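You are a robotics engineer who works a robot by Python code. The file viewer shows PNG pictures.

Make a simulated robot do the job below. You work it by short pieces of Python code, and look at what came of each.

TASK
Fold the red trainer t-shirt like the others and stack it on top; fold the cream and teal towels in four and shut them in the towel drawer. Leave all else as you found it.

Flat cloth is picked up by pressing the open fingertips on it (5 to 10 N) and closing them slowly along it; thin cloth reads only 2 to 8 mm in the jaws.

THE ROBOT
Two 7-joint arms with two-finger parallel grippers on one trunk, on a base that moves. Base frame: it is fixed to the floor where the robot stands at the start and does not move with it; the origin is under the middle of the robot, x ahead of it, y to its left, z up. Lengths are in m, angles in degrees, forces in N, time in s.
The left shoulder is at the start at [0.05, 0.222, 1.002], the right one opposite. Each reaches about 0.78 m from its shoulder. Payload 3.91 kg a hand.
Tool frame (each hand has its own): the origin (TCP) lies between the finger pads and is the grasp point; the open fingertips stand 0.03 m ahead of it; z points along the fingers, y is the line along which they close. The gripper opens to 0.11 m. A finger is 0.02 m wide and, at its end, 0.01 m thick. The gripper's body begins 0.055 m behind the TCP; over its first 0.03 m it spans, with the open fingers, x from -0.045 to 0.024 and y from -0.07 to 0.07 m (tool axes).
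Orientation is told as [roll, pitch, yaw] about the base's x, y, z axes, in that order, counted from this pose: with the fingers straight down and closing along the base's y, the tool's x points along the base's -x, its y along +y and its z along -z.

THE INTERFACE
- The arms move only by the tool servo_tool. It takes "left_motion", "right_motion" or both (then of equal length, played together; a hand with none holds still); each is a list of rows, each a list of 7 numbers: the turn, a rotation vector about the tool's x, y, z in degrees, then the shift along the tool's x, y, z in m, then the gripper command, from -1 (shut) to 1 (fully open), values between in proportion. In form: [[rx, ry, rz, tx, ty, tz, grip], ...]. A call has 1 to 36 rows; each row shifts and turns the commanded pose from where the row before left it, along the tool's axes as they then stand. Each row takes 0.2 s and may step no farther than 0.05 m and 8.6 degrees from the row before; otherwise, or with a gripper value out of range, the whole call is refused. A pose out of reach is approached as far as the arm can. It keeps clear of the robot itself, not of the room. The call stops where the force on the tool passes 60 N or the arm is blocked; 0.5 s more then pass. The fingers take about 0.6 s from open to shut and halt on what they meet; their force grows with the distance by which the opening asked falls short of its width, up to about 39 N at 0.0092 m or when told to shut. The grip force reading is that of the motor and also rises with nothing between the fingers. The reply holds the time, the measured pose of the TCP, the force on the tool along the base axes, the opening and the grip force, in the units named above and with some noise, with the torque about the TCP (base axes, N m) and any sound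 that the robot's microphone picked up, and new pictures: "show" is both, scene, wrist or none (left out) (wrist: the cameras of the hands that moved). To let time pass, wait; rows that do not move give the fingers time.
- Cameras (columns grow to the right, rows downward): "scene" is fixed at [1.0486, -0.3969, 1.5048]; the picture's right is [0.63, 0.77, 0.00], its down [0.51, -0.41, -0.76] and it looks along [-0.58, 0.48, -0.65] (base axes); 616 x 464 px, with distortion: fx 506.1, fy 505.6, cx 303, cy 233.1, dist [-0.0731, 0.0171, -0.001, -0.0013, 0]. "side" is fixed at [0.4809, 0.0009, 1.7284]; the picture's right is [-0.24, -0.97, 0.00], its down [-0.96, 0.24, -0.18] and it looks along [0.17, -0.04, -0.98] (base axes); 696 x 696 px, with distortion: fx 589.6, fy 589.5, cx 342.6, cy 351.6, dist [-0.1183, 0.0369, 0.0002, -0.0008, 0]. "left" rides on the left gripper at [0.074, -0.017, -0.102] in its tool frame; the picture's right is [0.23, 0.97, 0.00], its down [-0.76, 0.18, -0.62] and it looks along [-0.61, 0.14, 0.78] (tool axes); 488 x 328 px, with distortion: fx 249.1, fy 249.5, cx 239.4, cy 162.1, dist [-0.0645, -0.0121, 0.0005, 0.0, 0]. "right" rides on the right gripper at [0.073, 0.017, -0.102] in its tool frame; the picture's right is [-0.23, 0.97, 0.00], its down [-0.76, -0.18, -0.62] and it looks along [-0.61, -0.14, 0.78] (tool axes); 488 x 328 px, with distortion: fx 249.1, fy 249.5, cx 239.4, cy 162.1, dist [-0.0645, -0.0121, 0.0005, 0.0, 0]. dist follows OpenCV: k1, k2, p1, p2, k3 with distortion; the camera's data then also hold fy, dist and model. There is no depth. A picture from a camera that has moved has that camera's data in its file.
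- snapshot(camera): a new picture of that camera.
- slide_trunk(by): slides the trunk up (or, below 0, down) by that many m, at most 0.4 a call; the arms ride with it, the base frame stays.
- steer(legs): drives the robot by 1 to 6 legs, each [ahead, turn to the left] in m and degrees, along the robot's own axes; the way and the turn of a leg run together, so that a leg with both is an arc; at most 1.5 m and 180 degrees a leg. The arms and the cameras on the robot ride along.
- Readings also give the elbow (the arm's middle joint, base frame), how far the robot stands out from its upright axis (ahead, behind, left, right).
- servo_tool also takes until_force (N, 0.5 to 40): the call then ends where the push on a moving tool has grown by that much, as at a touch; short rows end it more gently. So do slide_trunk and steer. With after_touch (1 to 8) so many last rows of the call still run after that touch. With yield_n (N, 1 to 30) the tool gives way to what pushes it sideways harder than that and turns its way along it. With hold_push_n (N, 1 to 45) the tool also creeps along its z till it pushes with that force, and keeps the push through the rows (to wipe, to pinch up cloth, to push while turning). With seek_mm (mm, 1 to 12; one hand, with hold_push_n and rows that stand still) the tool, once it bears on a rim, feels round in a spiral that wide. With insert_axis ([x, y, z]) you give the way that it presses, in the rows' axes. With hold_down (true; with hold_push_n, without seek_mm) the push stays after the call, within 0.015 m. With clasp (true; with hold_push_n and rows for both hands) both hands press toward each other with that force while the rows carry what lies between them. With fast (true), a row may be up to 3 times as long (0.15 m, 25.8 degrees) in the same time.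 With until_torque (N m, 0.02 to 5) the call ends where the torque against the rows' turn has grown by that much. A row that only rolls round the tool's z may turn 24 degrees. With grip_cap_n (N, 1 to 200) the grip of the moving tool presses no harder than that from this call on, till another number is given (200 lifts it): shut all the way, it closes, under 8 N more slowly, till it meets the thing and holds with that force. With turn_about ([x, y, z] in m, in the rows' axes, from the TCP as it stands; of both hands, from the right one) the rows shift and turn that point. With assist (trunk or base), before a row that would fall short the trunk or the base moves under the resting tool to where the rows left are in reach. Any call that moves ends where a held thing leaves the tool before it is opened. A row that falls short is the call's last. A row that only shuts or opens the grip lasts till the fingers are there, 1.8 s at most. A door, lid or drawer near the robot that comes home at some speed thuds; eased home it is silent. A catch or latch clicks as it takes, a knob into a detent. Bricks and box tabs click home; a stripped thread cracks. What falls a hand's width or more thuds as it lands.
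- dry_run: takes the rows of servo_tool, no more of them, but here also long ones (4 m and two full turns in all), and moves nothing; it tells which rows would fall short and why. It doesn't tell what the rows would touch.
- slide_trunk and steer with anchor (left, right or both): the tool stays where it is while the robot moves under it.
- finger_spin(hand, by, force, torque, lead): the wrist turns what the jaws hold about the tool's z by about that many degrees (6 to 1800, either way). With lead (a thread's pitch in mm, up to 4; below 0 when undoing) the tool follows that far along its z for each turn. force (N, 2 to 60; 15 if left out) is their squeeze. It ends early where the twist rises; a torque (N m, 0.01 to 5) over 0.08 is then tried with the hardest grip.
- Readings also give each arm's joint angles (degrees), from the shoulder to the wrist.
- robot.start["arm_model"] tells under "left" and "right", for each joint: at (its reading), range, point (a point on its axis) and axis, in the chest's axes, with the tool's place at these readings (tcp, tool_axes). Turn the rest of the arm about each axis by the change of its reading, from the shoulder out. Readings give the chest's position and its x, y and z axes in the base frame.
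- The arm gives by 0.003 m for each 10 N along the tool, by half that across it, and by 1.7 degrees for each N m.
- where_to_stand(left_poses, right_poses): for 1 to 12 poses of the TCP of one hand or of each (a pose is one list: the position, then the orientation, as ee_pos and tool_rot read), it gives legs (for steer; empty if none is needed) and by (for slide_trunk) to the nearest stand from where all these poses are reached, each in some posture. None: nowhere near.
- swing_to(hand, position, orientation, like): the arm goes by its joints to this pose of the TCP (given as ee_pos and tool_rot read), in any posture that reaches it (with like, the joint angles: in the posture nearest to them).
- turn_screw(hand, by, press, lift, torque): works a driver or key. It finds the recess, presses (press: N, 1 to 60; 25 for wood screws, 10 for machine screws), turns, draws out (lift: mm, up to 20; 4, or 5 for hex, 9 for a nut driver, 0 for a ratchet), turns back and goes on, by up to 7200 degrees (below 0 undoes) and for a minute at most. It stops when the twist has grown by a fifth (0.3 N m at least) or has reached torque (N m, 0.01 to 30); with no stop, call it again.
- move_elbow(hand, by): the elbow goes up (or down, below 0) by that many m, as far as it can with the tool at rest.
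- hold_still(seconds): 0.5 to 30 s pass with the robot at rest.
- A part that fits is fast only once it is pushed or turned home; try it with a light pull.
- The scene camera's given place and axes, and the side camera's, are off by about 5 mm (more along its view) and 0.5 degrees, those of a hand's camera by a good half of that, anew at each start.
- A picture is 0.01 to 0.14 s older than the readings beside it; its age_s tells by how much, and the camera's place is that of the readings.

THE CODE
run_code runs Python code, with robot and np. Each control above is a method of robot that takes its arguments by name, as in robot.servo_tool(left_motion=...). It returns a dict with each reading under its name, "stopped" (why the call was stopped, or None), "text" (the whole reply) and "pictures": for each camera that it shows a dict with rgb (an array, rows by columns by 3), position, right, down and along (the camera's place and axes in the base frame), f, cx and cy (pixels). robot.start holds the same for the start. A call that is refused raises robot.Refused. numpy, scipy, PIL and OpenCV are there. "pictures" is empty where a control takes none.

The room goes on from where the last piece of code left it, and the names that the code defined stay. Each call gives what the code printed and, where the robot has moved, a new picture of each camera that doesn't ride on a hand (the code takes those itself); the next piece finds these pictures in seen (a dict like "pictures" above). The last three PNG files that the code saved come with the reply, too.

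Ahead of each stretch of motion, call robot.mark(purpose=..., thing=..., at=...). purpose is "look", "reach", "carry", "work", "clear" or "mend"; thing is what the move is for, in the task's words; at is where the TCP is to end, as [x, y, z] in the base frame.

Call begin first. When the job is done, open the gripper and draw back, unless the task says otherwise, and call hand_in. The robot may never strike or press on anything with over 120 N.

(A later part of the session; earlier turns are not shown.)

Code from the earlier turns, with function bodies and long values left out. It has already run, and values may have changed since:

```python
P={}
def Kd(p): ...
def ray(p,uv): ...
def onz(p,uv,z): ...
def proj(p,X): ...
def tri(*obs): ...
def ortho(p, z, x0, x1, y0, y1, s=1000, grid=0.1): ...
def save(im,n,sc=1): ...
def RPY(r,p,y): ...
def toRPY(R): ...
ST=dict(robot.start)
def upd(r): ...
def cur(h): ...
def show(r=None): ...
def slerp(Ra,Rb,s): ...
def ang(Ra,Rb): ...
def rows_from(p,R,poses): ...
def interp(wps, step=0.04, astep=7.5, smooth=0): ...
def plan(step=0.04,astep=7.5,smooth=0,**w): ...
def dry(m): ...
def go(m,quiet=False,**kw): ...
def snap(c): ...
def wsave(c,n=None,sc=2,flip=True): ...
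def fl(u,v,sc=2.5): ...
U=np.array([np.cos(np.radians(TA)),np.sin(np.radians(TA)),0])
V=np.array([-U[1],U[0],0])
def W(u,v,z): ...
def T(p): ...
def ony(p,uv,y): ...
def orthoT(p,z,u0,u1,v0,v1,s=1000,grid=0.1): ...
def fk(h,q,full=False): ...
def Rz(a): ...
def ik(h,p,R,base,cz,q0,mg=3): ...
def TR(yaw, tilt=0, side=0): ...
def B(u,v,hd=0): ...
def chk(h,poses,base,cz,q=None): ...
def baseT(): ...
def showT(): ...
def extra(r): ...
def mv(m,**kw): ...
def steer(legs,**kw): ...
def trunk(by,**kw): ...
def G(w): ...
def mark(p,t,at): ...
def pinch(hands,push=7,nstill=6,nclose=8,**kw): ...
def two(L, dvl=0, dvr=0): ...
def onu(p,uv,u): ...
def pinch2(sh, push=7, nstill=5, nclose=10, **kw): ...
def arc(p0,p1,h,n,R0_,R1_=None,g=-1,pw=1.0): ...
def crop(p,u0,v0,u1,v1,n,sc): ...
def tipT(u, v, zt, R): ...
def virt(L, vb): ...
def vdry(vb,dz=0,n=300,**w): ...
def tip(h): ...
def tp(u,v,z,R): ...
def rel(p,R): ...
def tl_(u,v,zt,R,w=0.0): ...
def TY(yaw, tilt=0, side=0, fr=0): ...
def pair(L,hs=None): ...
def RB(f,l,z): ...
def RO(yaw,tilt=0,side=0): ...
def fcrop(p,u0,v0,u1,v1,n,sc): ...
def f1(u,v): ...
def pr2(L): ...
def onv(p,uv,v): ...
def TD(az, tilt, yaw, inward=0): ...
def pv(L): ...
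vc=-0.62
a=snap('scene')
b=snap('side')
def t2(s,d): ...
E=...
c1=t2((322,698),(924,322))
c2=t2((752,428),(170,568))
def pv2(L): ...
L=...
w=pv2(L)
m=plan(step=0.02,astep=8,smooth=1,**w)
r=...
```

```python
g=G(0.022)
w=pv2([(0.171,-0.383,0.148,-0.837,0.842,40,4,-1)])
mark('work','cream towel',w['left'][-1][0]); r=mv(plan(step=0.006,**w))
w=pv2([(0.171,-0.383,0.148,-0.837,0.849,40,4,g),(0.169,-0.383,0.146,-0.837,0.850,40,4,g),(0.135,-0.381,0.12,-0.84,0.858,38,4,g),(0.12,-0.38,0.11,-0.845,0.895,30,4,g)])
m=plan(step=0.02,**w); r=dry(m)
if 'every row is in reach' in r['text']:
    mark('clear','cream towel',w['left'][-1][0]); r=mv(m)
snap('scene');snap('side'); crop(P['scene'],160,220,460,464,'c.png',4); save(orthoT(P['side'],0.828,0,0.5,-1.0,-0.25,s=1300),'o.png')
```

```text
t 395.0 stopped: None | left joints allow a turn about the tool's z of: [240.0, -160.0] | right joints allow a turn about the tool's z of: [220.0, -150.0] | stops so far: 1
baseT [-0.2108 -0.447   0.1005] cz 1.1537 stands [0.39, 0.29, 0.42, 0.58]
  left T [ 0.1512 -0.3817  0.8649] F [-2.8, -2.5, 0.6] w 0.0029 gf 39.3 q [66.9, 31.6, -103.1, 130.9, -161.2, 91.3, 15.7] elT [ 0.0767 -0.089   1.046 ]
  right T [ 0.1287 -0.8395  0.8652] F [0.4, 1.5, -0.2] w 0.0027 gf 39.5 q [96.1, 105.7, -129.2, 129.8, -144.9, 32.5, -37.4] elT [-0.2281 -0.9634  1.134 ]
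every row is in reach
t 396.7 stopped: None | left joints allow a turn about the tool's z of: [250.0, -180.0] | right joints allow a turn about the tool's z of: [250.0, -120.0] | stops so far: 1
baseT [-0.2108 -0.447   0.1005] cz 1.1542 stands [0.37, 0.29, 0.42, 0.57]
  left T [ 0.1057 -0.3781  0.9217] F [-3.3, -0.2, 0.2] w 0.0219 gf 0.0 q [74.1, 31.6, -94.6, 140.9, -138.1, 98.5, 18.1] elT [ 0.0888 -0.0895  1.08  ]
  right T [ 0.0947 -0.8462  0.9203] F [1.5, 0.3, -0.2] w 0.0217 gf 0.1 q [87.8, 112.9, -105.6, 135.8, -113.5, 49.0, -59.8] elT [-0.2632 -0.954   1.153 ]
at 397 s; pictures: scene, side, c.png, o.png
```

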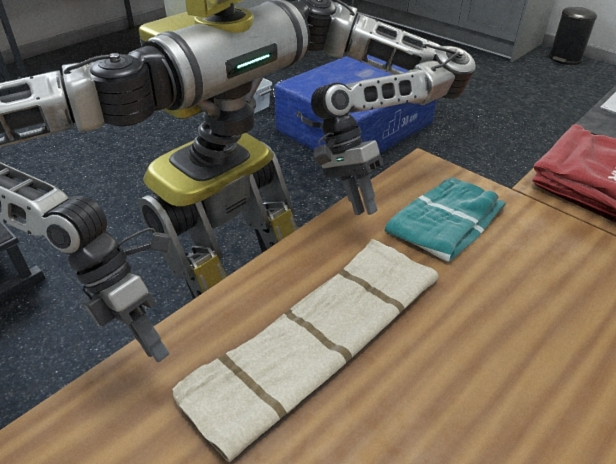

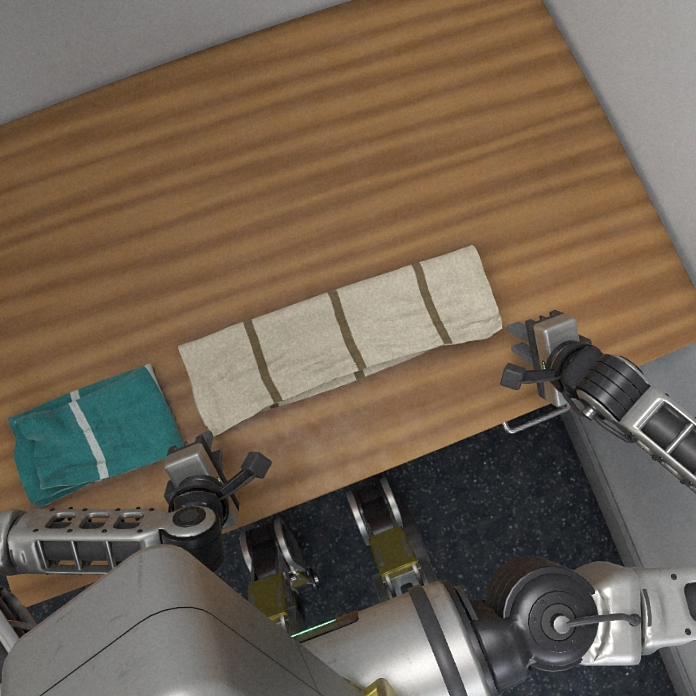

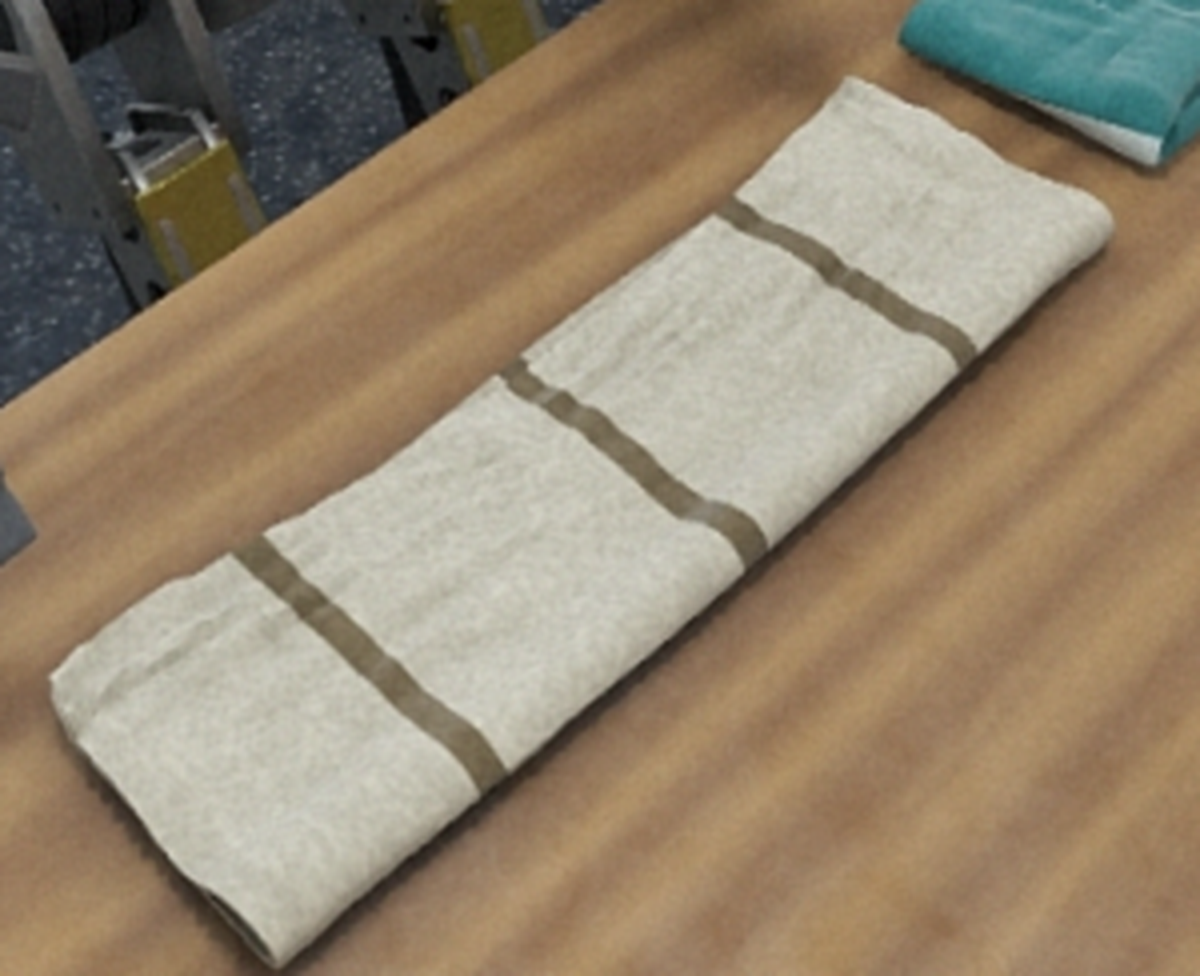

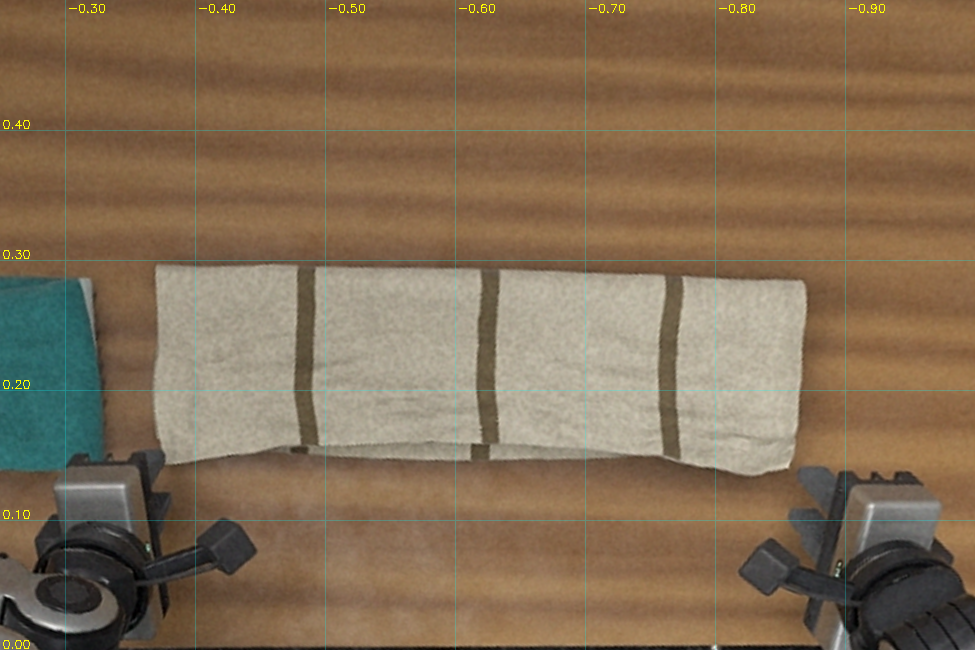

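```python
Rg=TR(0,6,-4); g=G(0.046)
wr=[(tp(0.19,-0.78,0.92,TR(-70,22,3)),TR(-70,22,3),g),(tp(0.23,-0.60,0.93,TR(-35,14,0)),TR(-35,14,0),g),(tp(0.22,-0.41,0.895,Rg),Rg,g),(tp(0.218,-0.380,0.85,Rg),Rg,g)]
Rl=TR(80,22,-12); g2=G(0.04)
wl=[(tp(0.15,-0.30,0.93,TR(88,27,-6)),TR(88,27,-6),g2),(tp(0.16,-0.20,0.97,TR(85,25,-8)),TR(85,25,-8),g2),(tp(0.16,-0.13,0.99,Rl),Rl,g2),(tp(0.16,-0.12,0.99,Rl),Rl,g2)]
Re=TR(-10,8,35)
r0=dry(plan(step=0.1,astep=25,right=wr+[(tp(0.218,-0.395,0.826,Rg),Rg),(tp(0.215,-0.62,1.0,Rg),Rg),(tp(0.212,-0.835,0.85,Re),Re),(tp(0.212,-0.89,0.87,Re),Re)]))
m=plan(step=0.04,astep=8.4,smooth=1,left=wl,right=wr); print(len(m['left_motion'])); r=dry(m)
if 'every row is in reach' in r['text']:
    mark('reach','cream towel',wr[-1][0]); r=mv(m)
    snap('scene');snap('right'); wsave('right'); crop(P['scene'],340,200,480,320,'c.png',6)
```

```text
right hand would fall short: row 15 (row 15: joint 7 at its end (1 is at the shoulder); short by 0.029 m and 1.0 degrees; another posture of the arm reaches the last pose; with assist the robot looks for a place from which the rows are in reach)
15
every row is in reach
t 400.2 stopped: None | left joints allow a turn about the tool's z of: [110.0, -230.0] | right joints allow a turn about the tool's z of: [290.0, -70.0] | stops so far: 1
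baseT [-0.2108 -0.447   0.1005] cz 1.154 stands [0.47, 0.29, 0.58, 0.29]
  left T [ 0.1496 -0.1148  1.0173] F [-1.5, -0.5, -0.3] w 0.0399 gf 0.1 q [84.2, 94.5, -76.5, 129.2, -88.1, 70.9, -62.3] elT [-0.1677  0.07    1.159 ]
  right T [ 0.2176 -0.3786  0.8801] F [-0.3, -0.2, 0.4] w 0.0458 gf 0.0 q [86.2, -2.6, -101.9, 77.3, -97.8, 80.6, -98.3] elT [ 0.131  -0.6397  1.13  ]
at 400 s; pictures: scene, side, right.png, c.png
```

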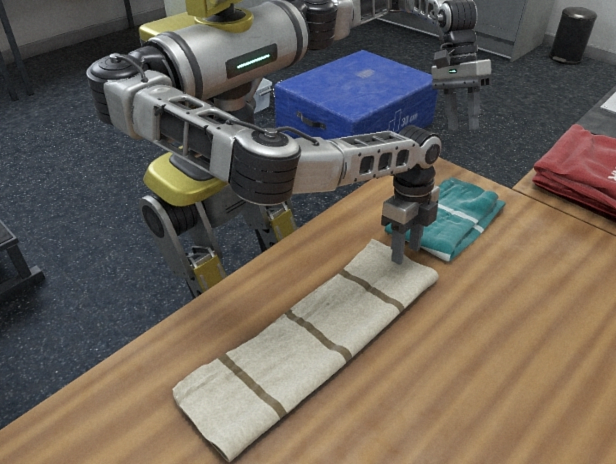

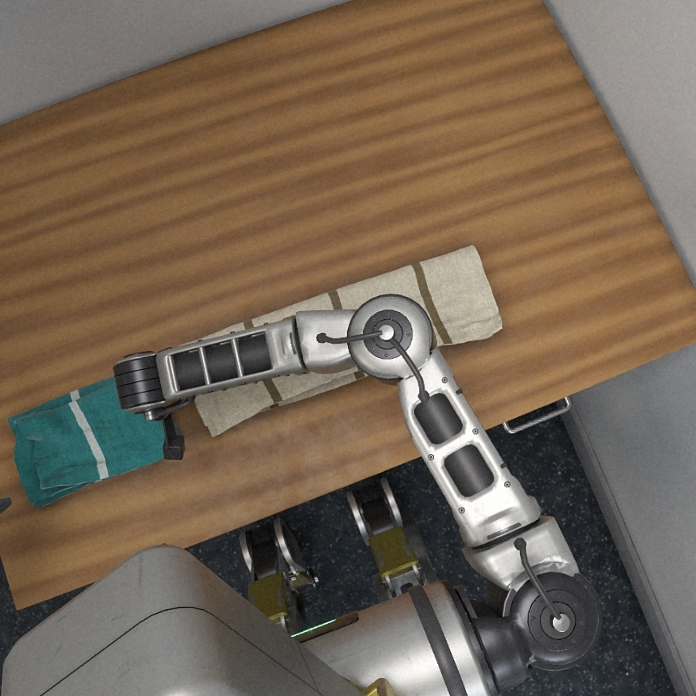

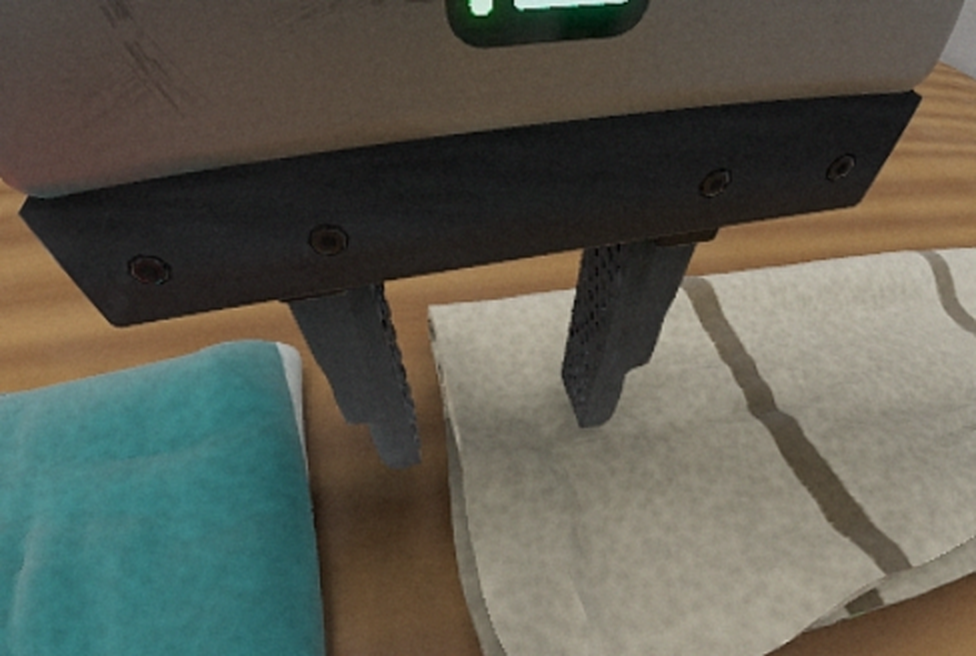

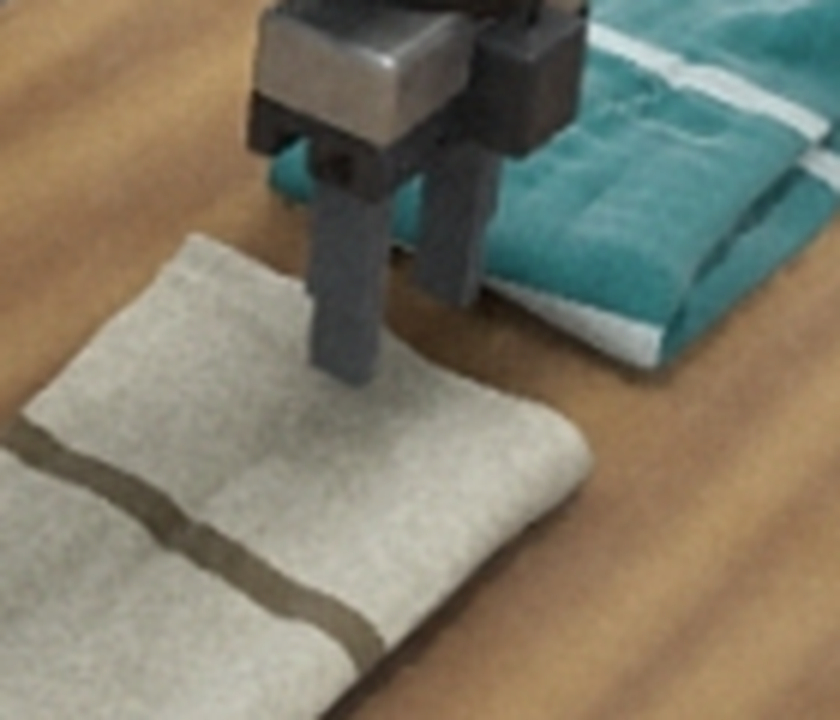

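```python
E=[T(onz(P['right'],fl(*uv,2),0.828)) for uv in [(446,420),(455,500),(430,307)]]; print(E)
vg=E[0][1]-0.011; print(vg)
mark('reach','cream towel',tp(0.218,vg,0.824,Rg))
r=mv(plan(step=0.01,right=[(tp(0.218,vg,0.832,Rg),Rg)]))
r=pinch2({'right':-0.019*V},push=7)
snap('right'); wsave('right','a.png')
if ST['right_width']>0.004:
    p,R=cur('right')
    w=[(p+[0,0,0.002],R,-1),(p+[0,0,0.004],R,-1),(tp(0.218,vg-0.027,0.86,Rg),Rg),(tp(0.217,vg-0.057,0.91,Rg),Rg),(tp(0.216,vg-0.105,0.955,Rg),Rg)]
    mark('work','cream towel',tp(0.212,-0.835,0.85,Rg))
    r=mv(plan(step=0.022,right=w))
    snap('scene');snap('right'); wsave('right'); crop(P['scene'],280,180,480,360,'c.png',5)
```

```text
[array([ 0.2343, -0.3671,  0.828 ]), array([ 0.2044, -0.3649,  0.828 ]), array([ 0.2932, -0.3698,  0.828 ])]
-0.37806205444984264
t 401.0 stopped: None | right joints allow a turn about the tool's z of: [300.0, -70.0] | stops so far: 1
baseT [-0.2108 -0.447   0.1005] cz 1.154 stands [0.47, 0.29, 0.58, 0.29]
  left T [ 0.1497 -0.1144  1.017 ] F [-2.1, -0.5, -0.4] w 0.0399 gf 0.1 q [84.2, 94.6, -76.5, 129.2, -88.2, 70.9, -62.3] elT [-0.1677  0.07    1.159 ]
  right T [ 0.2163 -0.3759  0.8621] F [0.2, 0.3, 0.5] w 0.0458 gf 0.1 q [84.3, -3.5, -103.2, 75.9, -99.2, 79.0, -98.1] elT [ 0.1295 -0.6355  1.12  ]
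t 404.6 stopped: None | right joints allow a turn about the tool's z of: [300.0, -70.0] | stops so far: 1
baseT [-0.2108 -0.447   0.1005] cz 1.154 stands [0.47, 0.29, 0.58, 0.29]
  left T [ 0.1493 -0.1143  1.0172] F [-2.2, -0.7, -0.7] w 0.0399 gf 0.1 q [84.2, 94.6, -76.6, 129.2, -88.2, 70.9, -62.3] elT [-0.1677  0.07    1.159 ]
  right T [ 0.2168 -0.3946  0.8554] F [-0.7, 3.5, 6.3] w 0.011 gf 36.5 q [84.2, -0.1, -104.1, 79.3, -100.1, 77.9, -97.9] elT [ 0.1314 -0.6529  1.119 ]
t 407.1 stopped: None | right joints allow a turn about the tool's z of: [270.0, -70.0] | stops so far: 1
baseT [-0.2108 -0.447   0.1005] cz 1.154 stands [0.47, 0.29, 0.58, 0.35]
  left T [ 0.1497 -0.1143  1.017 ] F [-2.6, -1.0, 0.1] w 0.0399 gf 0.0 q [84.2, 94.6, -76.5, 129.1, -88.2, 70.9, -62.3] elT [-0.1677  0.07    1.159 ]
  right T [ 0.2133 -0.4812  0.9819] F [0.7, 1.0, 0.1] w 0.0108 gf 36.6 q [97.5, 18.1, -95.7, 98.4, -90.0, 88.8, -100.6] elT [ 0.1219 -0.7464  1.19  ]
at 408 s; pictures: scene, side, a.png, right.png, c.png
```

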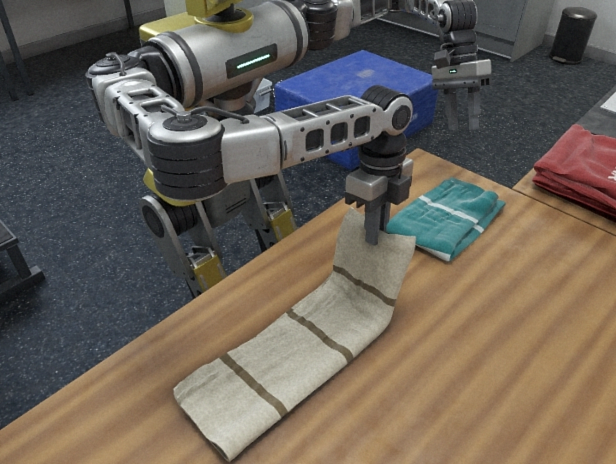

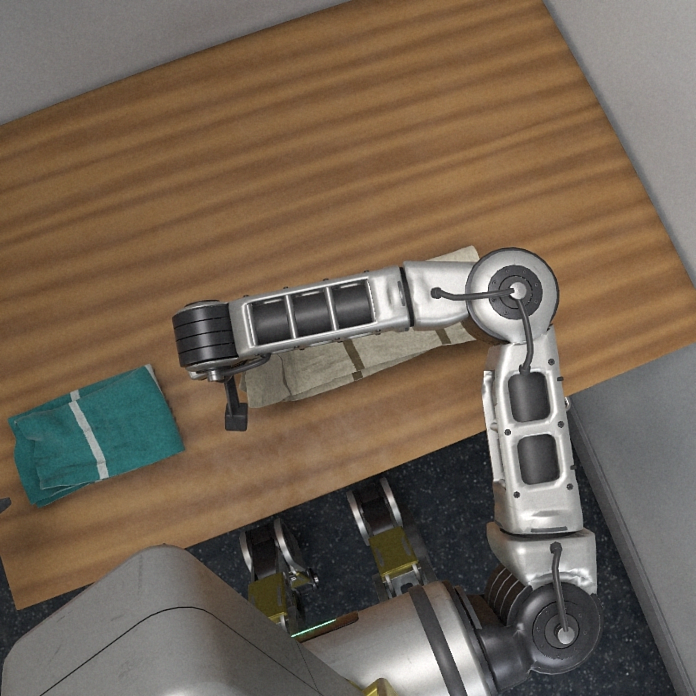

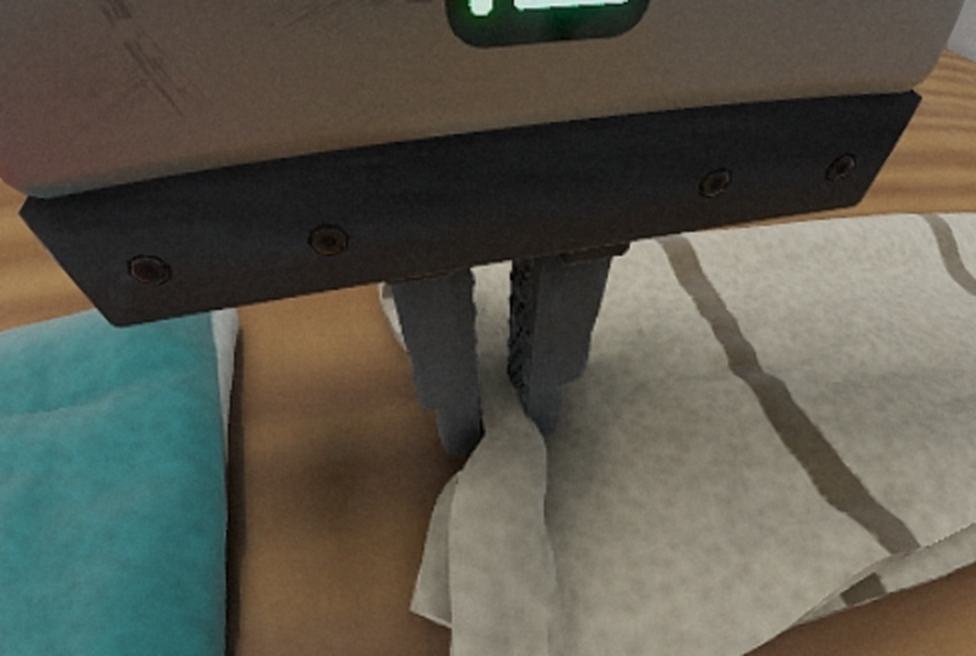

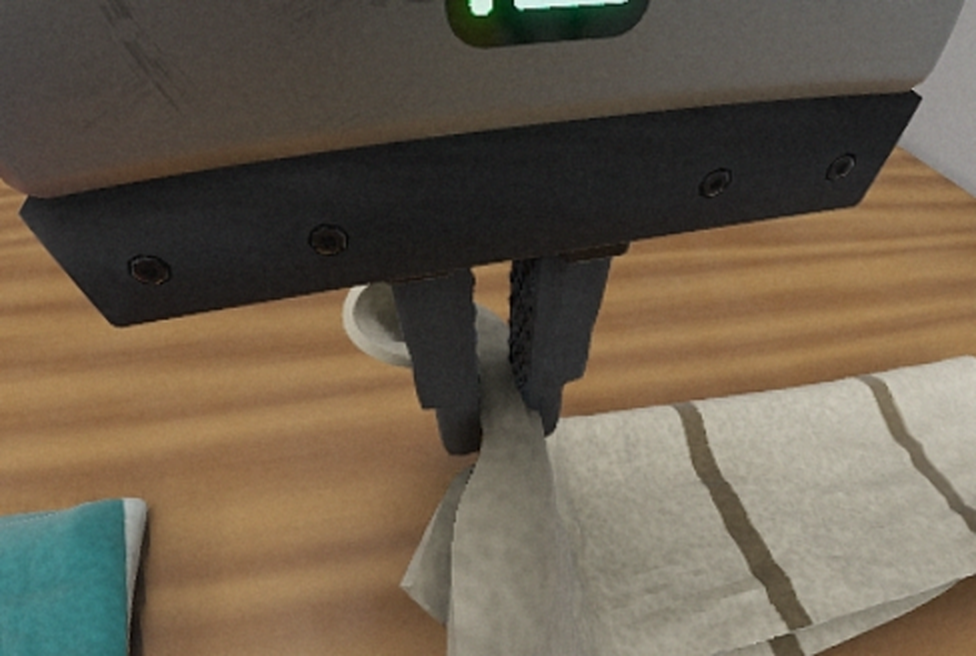

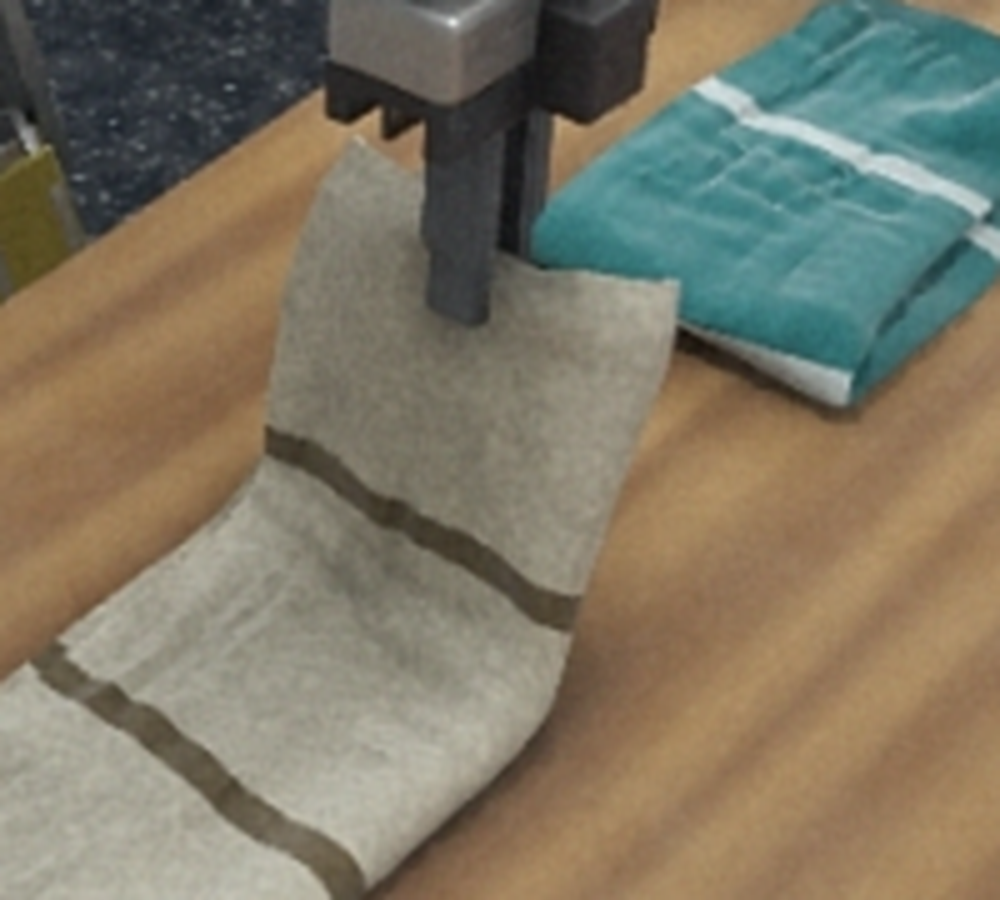

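```python
pts=[(0.215,-0.555,0.99),(0.214,-0.635,0.995),(0.213,-0.715,0.965),(0.212,-0.785,0.905),(0.212,-0.829,0.855)]
ok=None
for sd,yw,tl in ((50,-6,6),(45,-8,6),(40,-8,6),(35,-8,6),(35,-12,6),(30,-10,6),(25,-8,6)):
    Rs=[TR(s*yw,tl,s*sd) for s in (0.1,0.3,0.55,0.8,1.0)]
    w=[(tp(*a,R),R) for a,R in zip(pts,Rs)]
    R2=TR(yw-10,tl,sd-5)
    rel=[(tp(0.212,-0.838,0.853,Rs[-1]),Rs[-1]),(tp(0.212,-0.875,0.858,R2),R2),(tp(0.21,-0.89,0.90,R2),R2)]
    r=robot.dry_run(**plan(step=0.028,smooth=1,right=w+rel)); print(sd,yw,r['text'][:120])
    if 'every row is in reach' in r['text']: ok=w; break
if ok:
    r=mv(plan(step=0.028,smooth=1,right=ok))
    snap('scene');snap('right');snap('side'); wsave('right'); crop(P['scene'],120,280,380,464,'c.png',4); save(orthoT(P['side'],0.832,0.05,0.4,-1.0,-0.5,s=1800),'o.png')
```

```text
50 -6 right hand would fall short: row 18, 19, 20 (row 18: joint 7 at its end (1 is at the shoulder); short by 0.006 m and 1.0
45 -8 right hand would fall short: row 19, 20 (row 19: joint 7 at its end (1 is at the shoulder); short by 0.007 m and 1.0 deg
40 -8 right hand would fall short: row 20 (row 20: joint 7 at its end (1 is at the shoulder); short by 0.01 m and 0.0 degrees;
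35 -8 every row is in reach
t 412.1 stopped: None | right joints allow a turn about the tool's z of: [350.0, 0.0] | stops so far: 1
baseT [-0.2108 -0.447   0.1005] cz 1.154 stands [0.46, 0.29, 0.58, 0.56]
  left T [ 0.1498 -0.1144  1.017 ] F [-1.5, -2.2, 1.1] w 0.0399 gf 0.1 q [84.2, 94.6, -76.5, 129.1, -88.2, 70.9, -62.3] elT [-0.1677  0.07    1.159 ]
  right T [ 0.2077 -0.8463  0.8788] F [-0.1, 1.0, 0.0] w 0.0086 gf 27.8 q [26.1, 70.2, -30.0, 82.7, -72.3, 78.3, -172.2] elT [-0.1004 -0.9488  1.063 ]
at 412 s; pictures: scene, side, right.png, c.png, o.png
```

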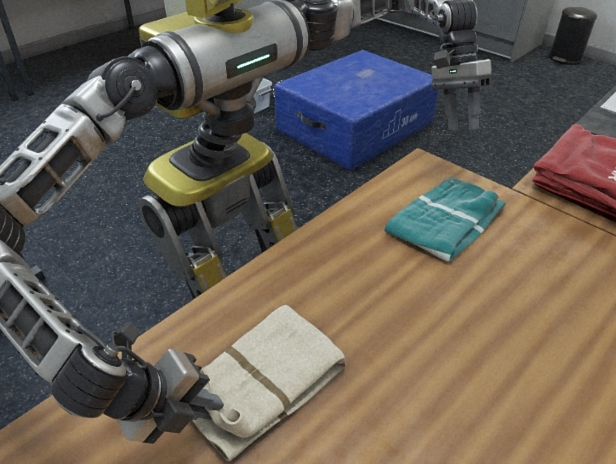

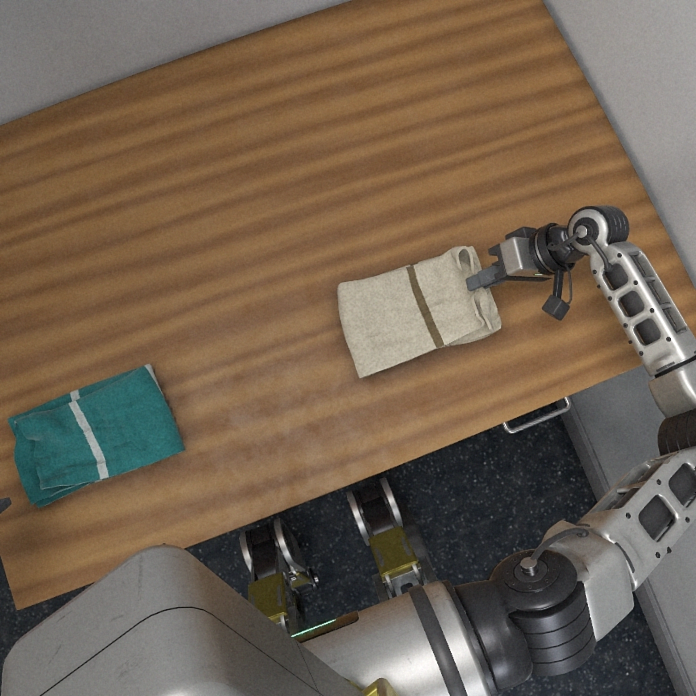

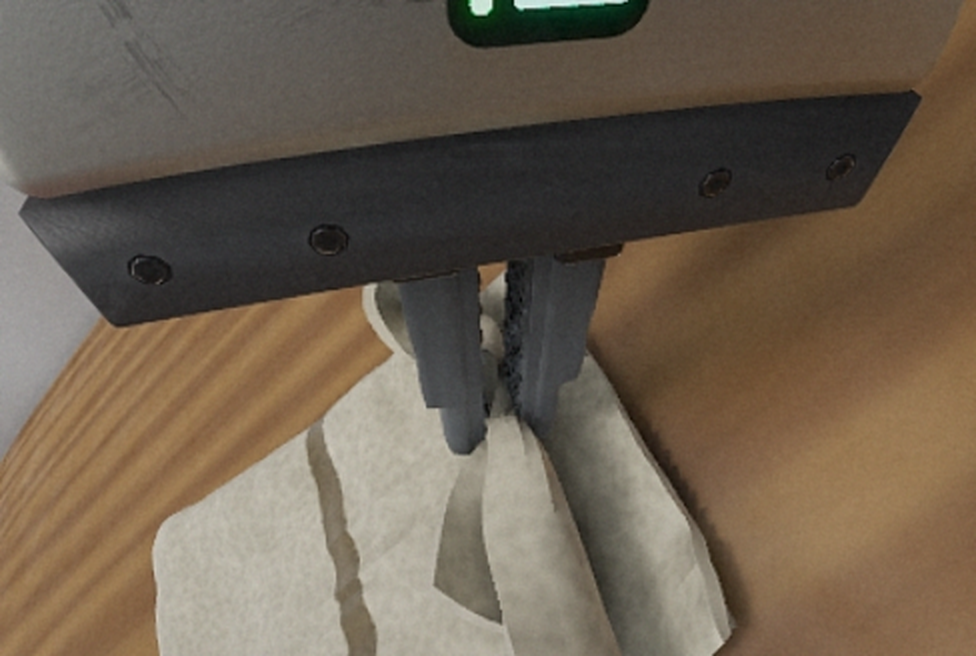

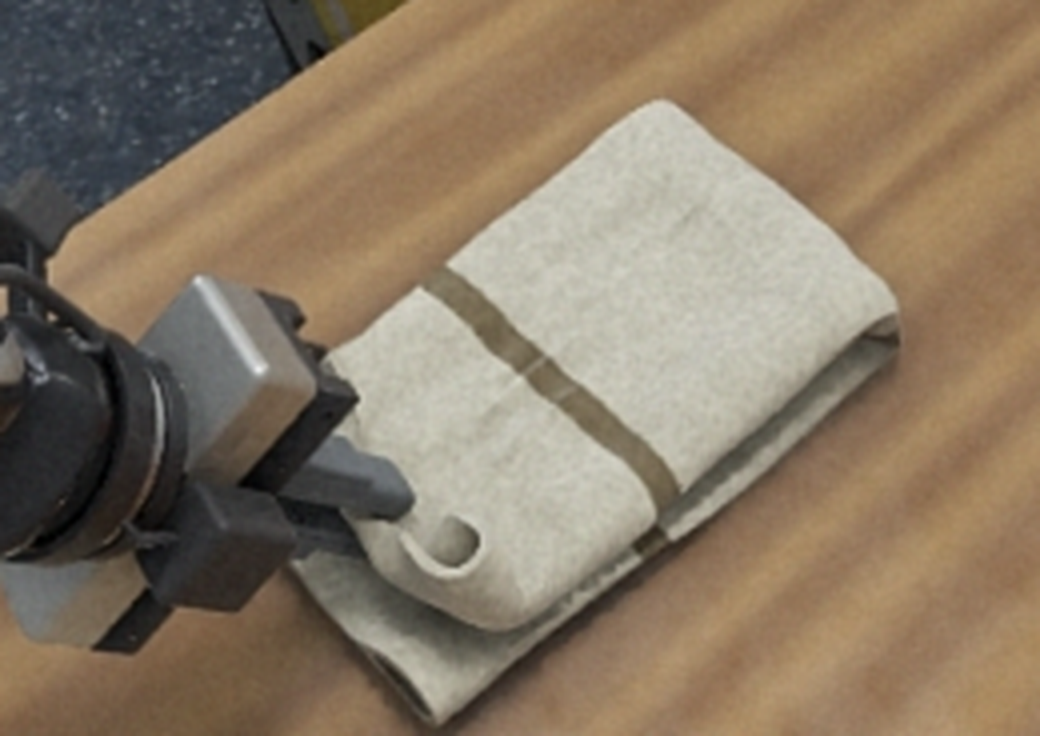

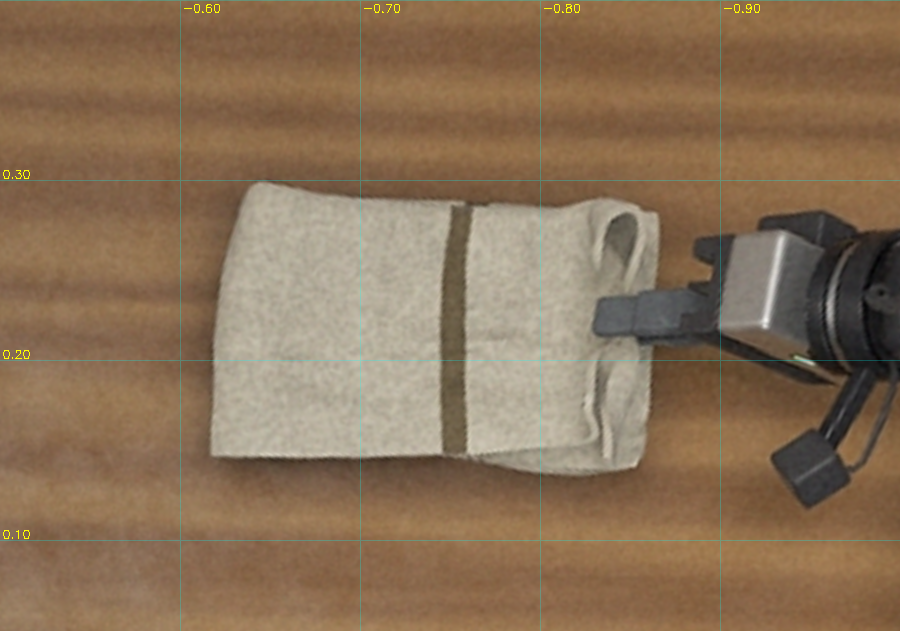

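```python
g=G(0.026); R1=TR(-12,6,33); R2=TR(-12,6,24); R3=TR(-14,6,20)
w=[(tp(0.21,-0.838,0.85,R1),R1,-1),(tp(0.21,-0.84,0.852,R1),R1,g),(tp(0.21,-0.842,0.852,R1),R1,g),(tp(0.209,-0.868,0.848,R2),R2,g),(tp(0.208,-0.90,0.847,R3),R3,g),(tp(0.20,-0.91,0.90,TR(-25,10,18)),TR(-25,10,18),g)]
m=plan(step=0.015,right=w); r=dry(m)
if 'every row is in reach' in r['text']:
    mark('clear','cream towel',w[-1][0]); r=mv(m)
    snap('scene');snap('right');snap('side'); wsave('right'); crop(P['scene'],120,280,380,464,'c.png',4); save(orthoT(P['side'],0.832,0.05,0.4,-1.0,-0.5,s=1800),'o.png')
```

```text
every row is in reach
t 415.4 stopped: None | right joints allow a turn about the tool's z of: [320.0, -10.0] | stops so far: 1
baseT [-0.2108 -0.447   0.1005] cz 1.154 stands [0.45, 0.29, 0.58, 0.58]
  left T [ 0.1497 -0.1145  1.017 ] F [-2.2, -2.2, 1.8] w 0.0399 gf 0.1 q [84.2, 94.6, -76.5, 129.2, -88.2, 70.9, -62.3] elT [-0.1677  0.07    1.159 ]
  right T [ 0.1946 -0.919   0.9281] F [0.7, 0.5, -0.3] w 0.0256 gf 0.0 q [28.0, 82.5, -30.2, 88.1, -78.6, 77.4, -154.1] elT [-0.1268 -0.9668  1.119 ]
at 415 s; pictures: scene, side, right.png, c.png, o.png
```

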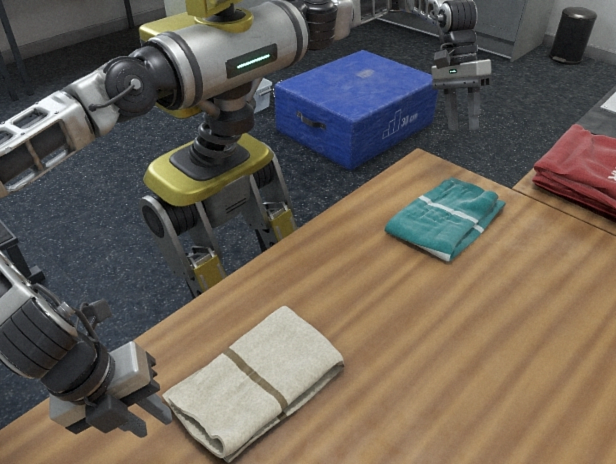

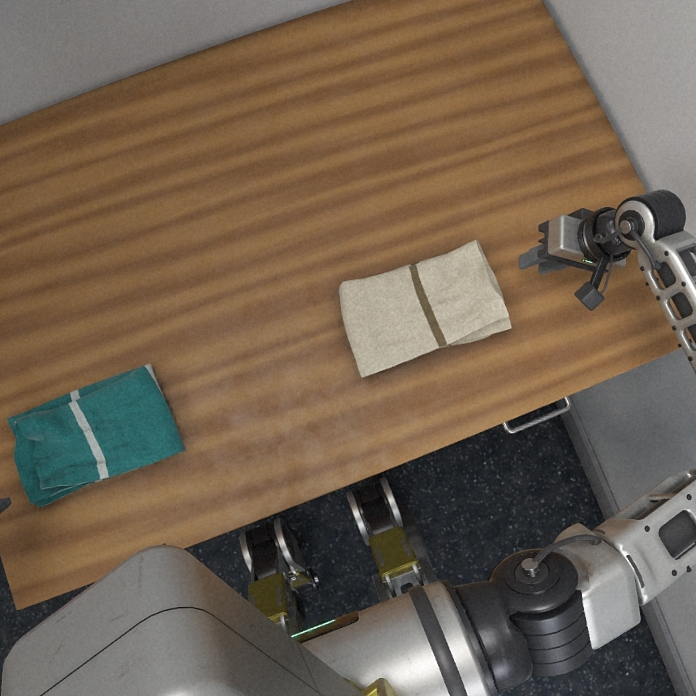

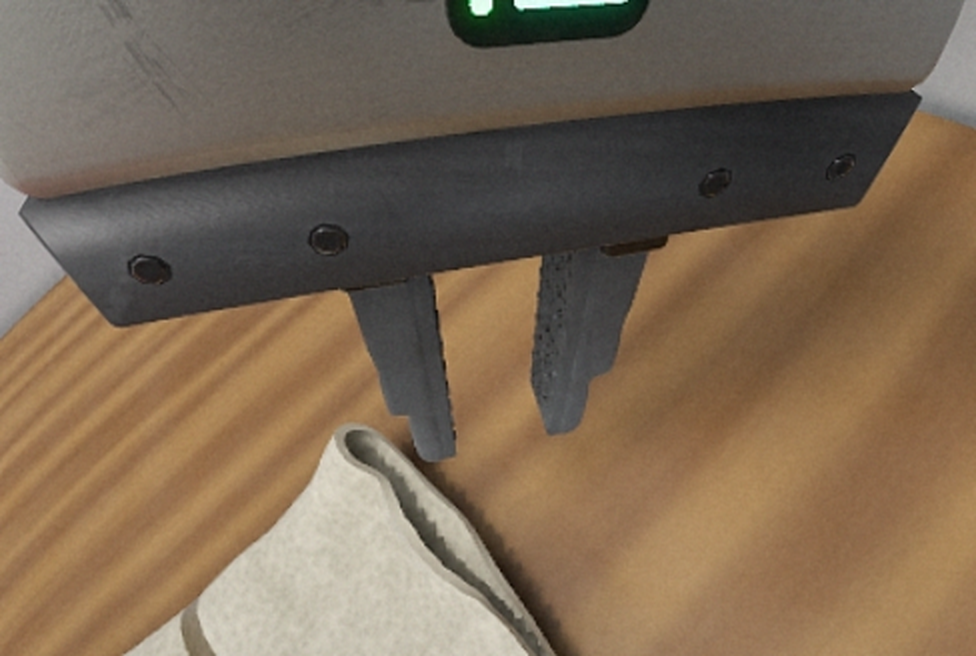

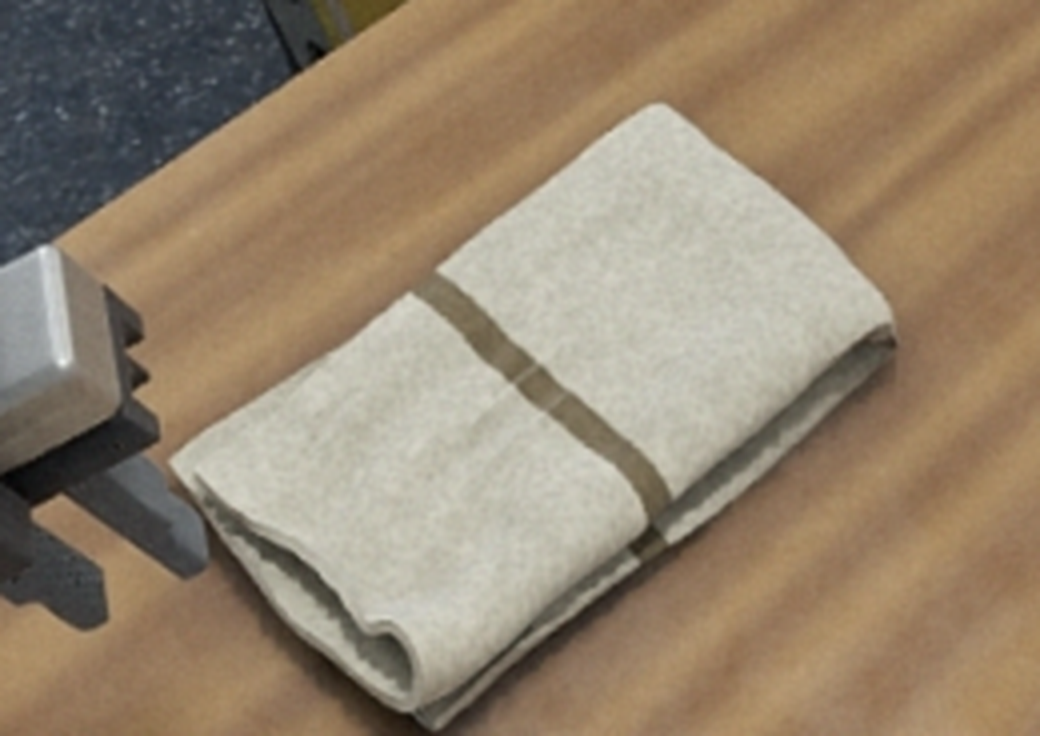

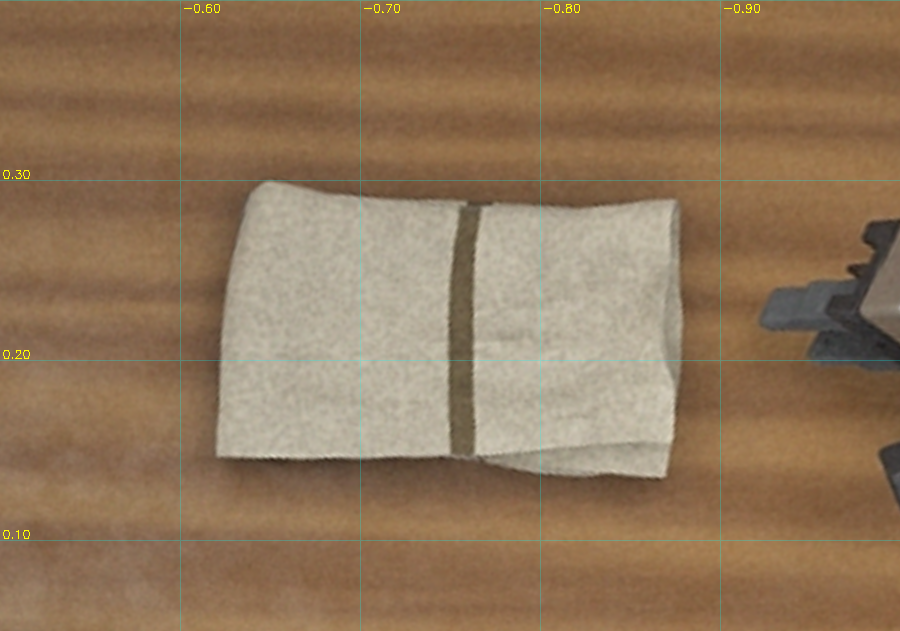

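```python
for uv in [(508,431),(569,408),(503,424),(565,397)]: print(T(onz(P['side'],uv,0.695)))
for ub in (-0.52,-0.58):
  for tl in (55,70):
    Rh=TR(-90,tl,0); Rm=TR(-70,35,5)
    p0=cur('right')[0]+(ub+0.211)*U
    w=[(p0+[0,0,0.0],cur('right')[1]),(W(-0.16,-0.88,0.86),Rm),(W(-0.13,-0.87,0.75),Rh),(W(-0.03,-0.87,0.695),Rh),(W(-0.37,-0.87,0.695),Rh)]
    vdry((ub,-0.447,0.1),0,right=w)
```

```text
[-0.0196 -0.8376  0.695 ]
[-0.023  -0.9572  0.695 ]
[-0.0051 -0.8341  0.695 ]
[-0.0024 -0.9585  0.695 ]
(-0.52, -0.447, 0.1) 0 8 every row is in reach
(-0.52, -0.447, 0.1) 0 9 every row is in reach
(-0.58, -0.447, 0.1) 0 8 every row is in reach
(-0.58, -0.447, 0.1) 0 9 every row is in reach
at 415 s; pictures: scene, side
```

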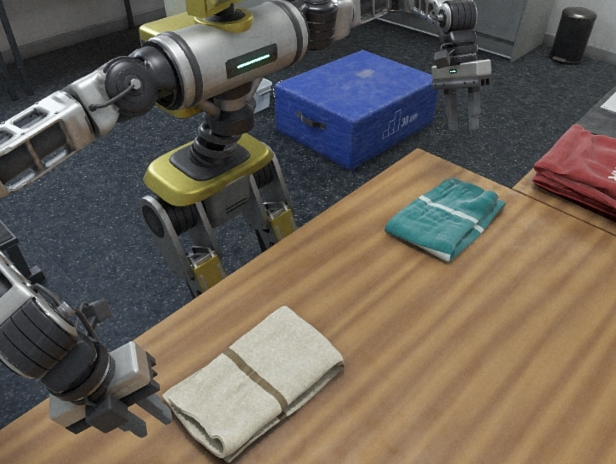

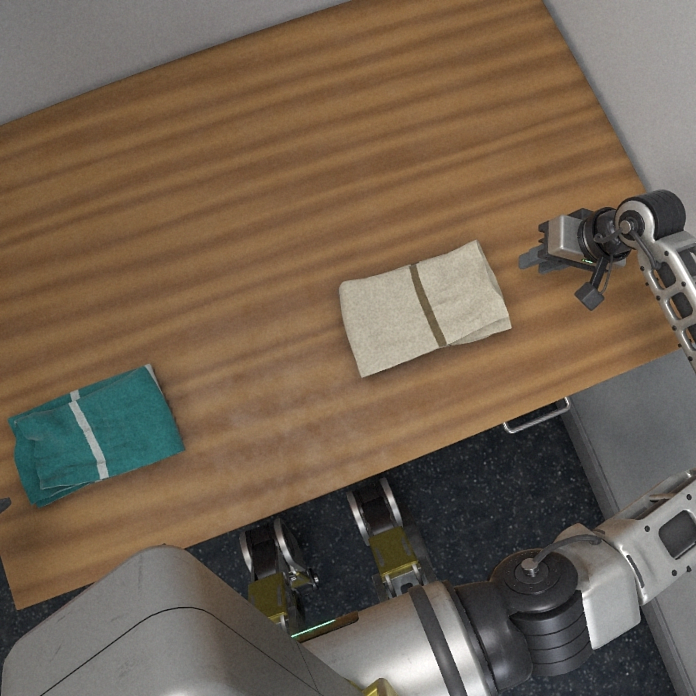

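```python
mark('reach','towel drawer',W(-0.021,-0.897,0.695))
r=steer([[-0.33,0]])
Rh=TR(-90,62,0); Rm=TR(-60,33,8); g=G(0.04)
pre=W(-0.021,-0.897,0.695)-0.12*Rh[:,2]
w=[(W(-0.17,-0.905,0.86),Rm,g),(pre,Rh,g)]
m=plan(step=0.035,astep=8,smooth=1,right=w); r=dry(m)
if 'every row is in reach' in r['text']:
    r=mv(m); snap('right'); snap('side'); snap('scene'); snap('left')
    save(np.ascontiguousarray(np.rot90(P['right']['rgb'],1)),'right.png',2.2); wsave('left')
```

```text
t 417.4 stopped: None | stops so far: 1
baseT [-0.5482 -0.4523  0.2005] cz 1.1541 stands [0.44, 0.29, 0.58, 0.58]
  left T [-0.1839 -0.1139  1.0176] F [-4.1, -1.5, -0.2] w 0.0399 gf 0.0 q [84.2, 94.6, -76.5, 129.2, -88.2, 70.8, -62.3] elT [-0.5011  0.0706  1.159 ]
  right T [-0.1373 -0.9184  0.9284] F [-0.8, 0.2, 0.3] w 0.0256 gf 0.1 q [28.0, 82.5, -30.2, 88.0, -78.6, 77.3, -154.2] elT [-0.4572 -0.9665  1.119 ]
every row is in reach
t 421.6 stopped: None | right joints allow a turn about the tool's z of: [360.0, -40.0] | stops so far: 1
baseT [-0.5481 -0.4522  0.2005] cz 1.1546 stands [0.46, 0.29, 0.58, 0.54]
  left T [-0.1826 -0.1139  1.0171] F [-2.4, -1.8, -1.3] w 0.0399 gf 0.0 q [84.1, 94.6, -76.6, 129.2, -88.2, 70.8, -62.3] elT [-0.5001  0.0705  1.16  ]
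  right T [-0.1259 -0.8976  0.7509] F [0.4, 0.5, -0.2] w 0.0407 gf 0.1 q [-20.3, 59.2, -14.5, 91.7, -54.4, -9.6, -155.9] elT [-0.5317 -0.9251  1.001 ]
at 422 s; pictures: scene, side, right.png, left.png
```

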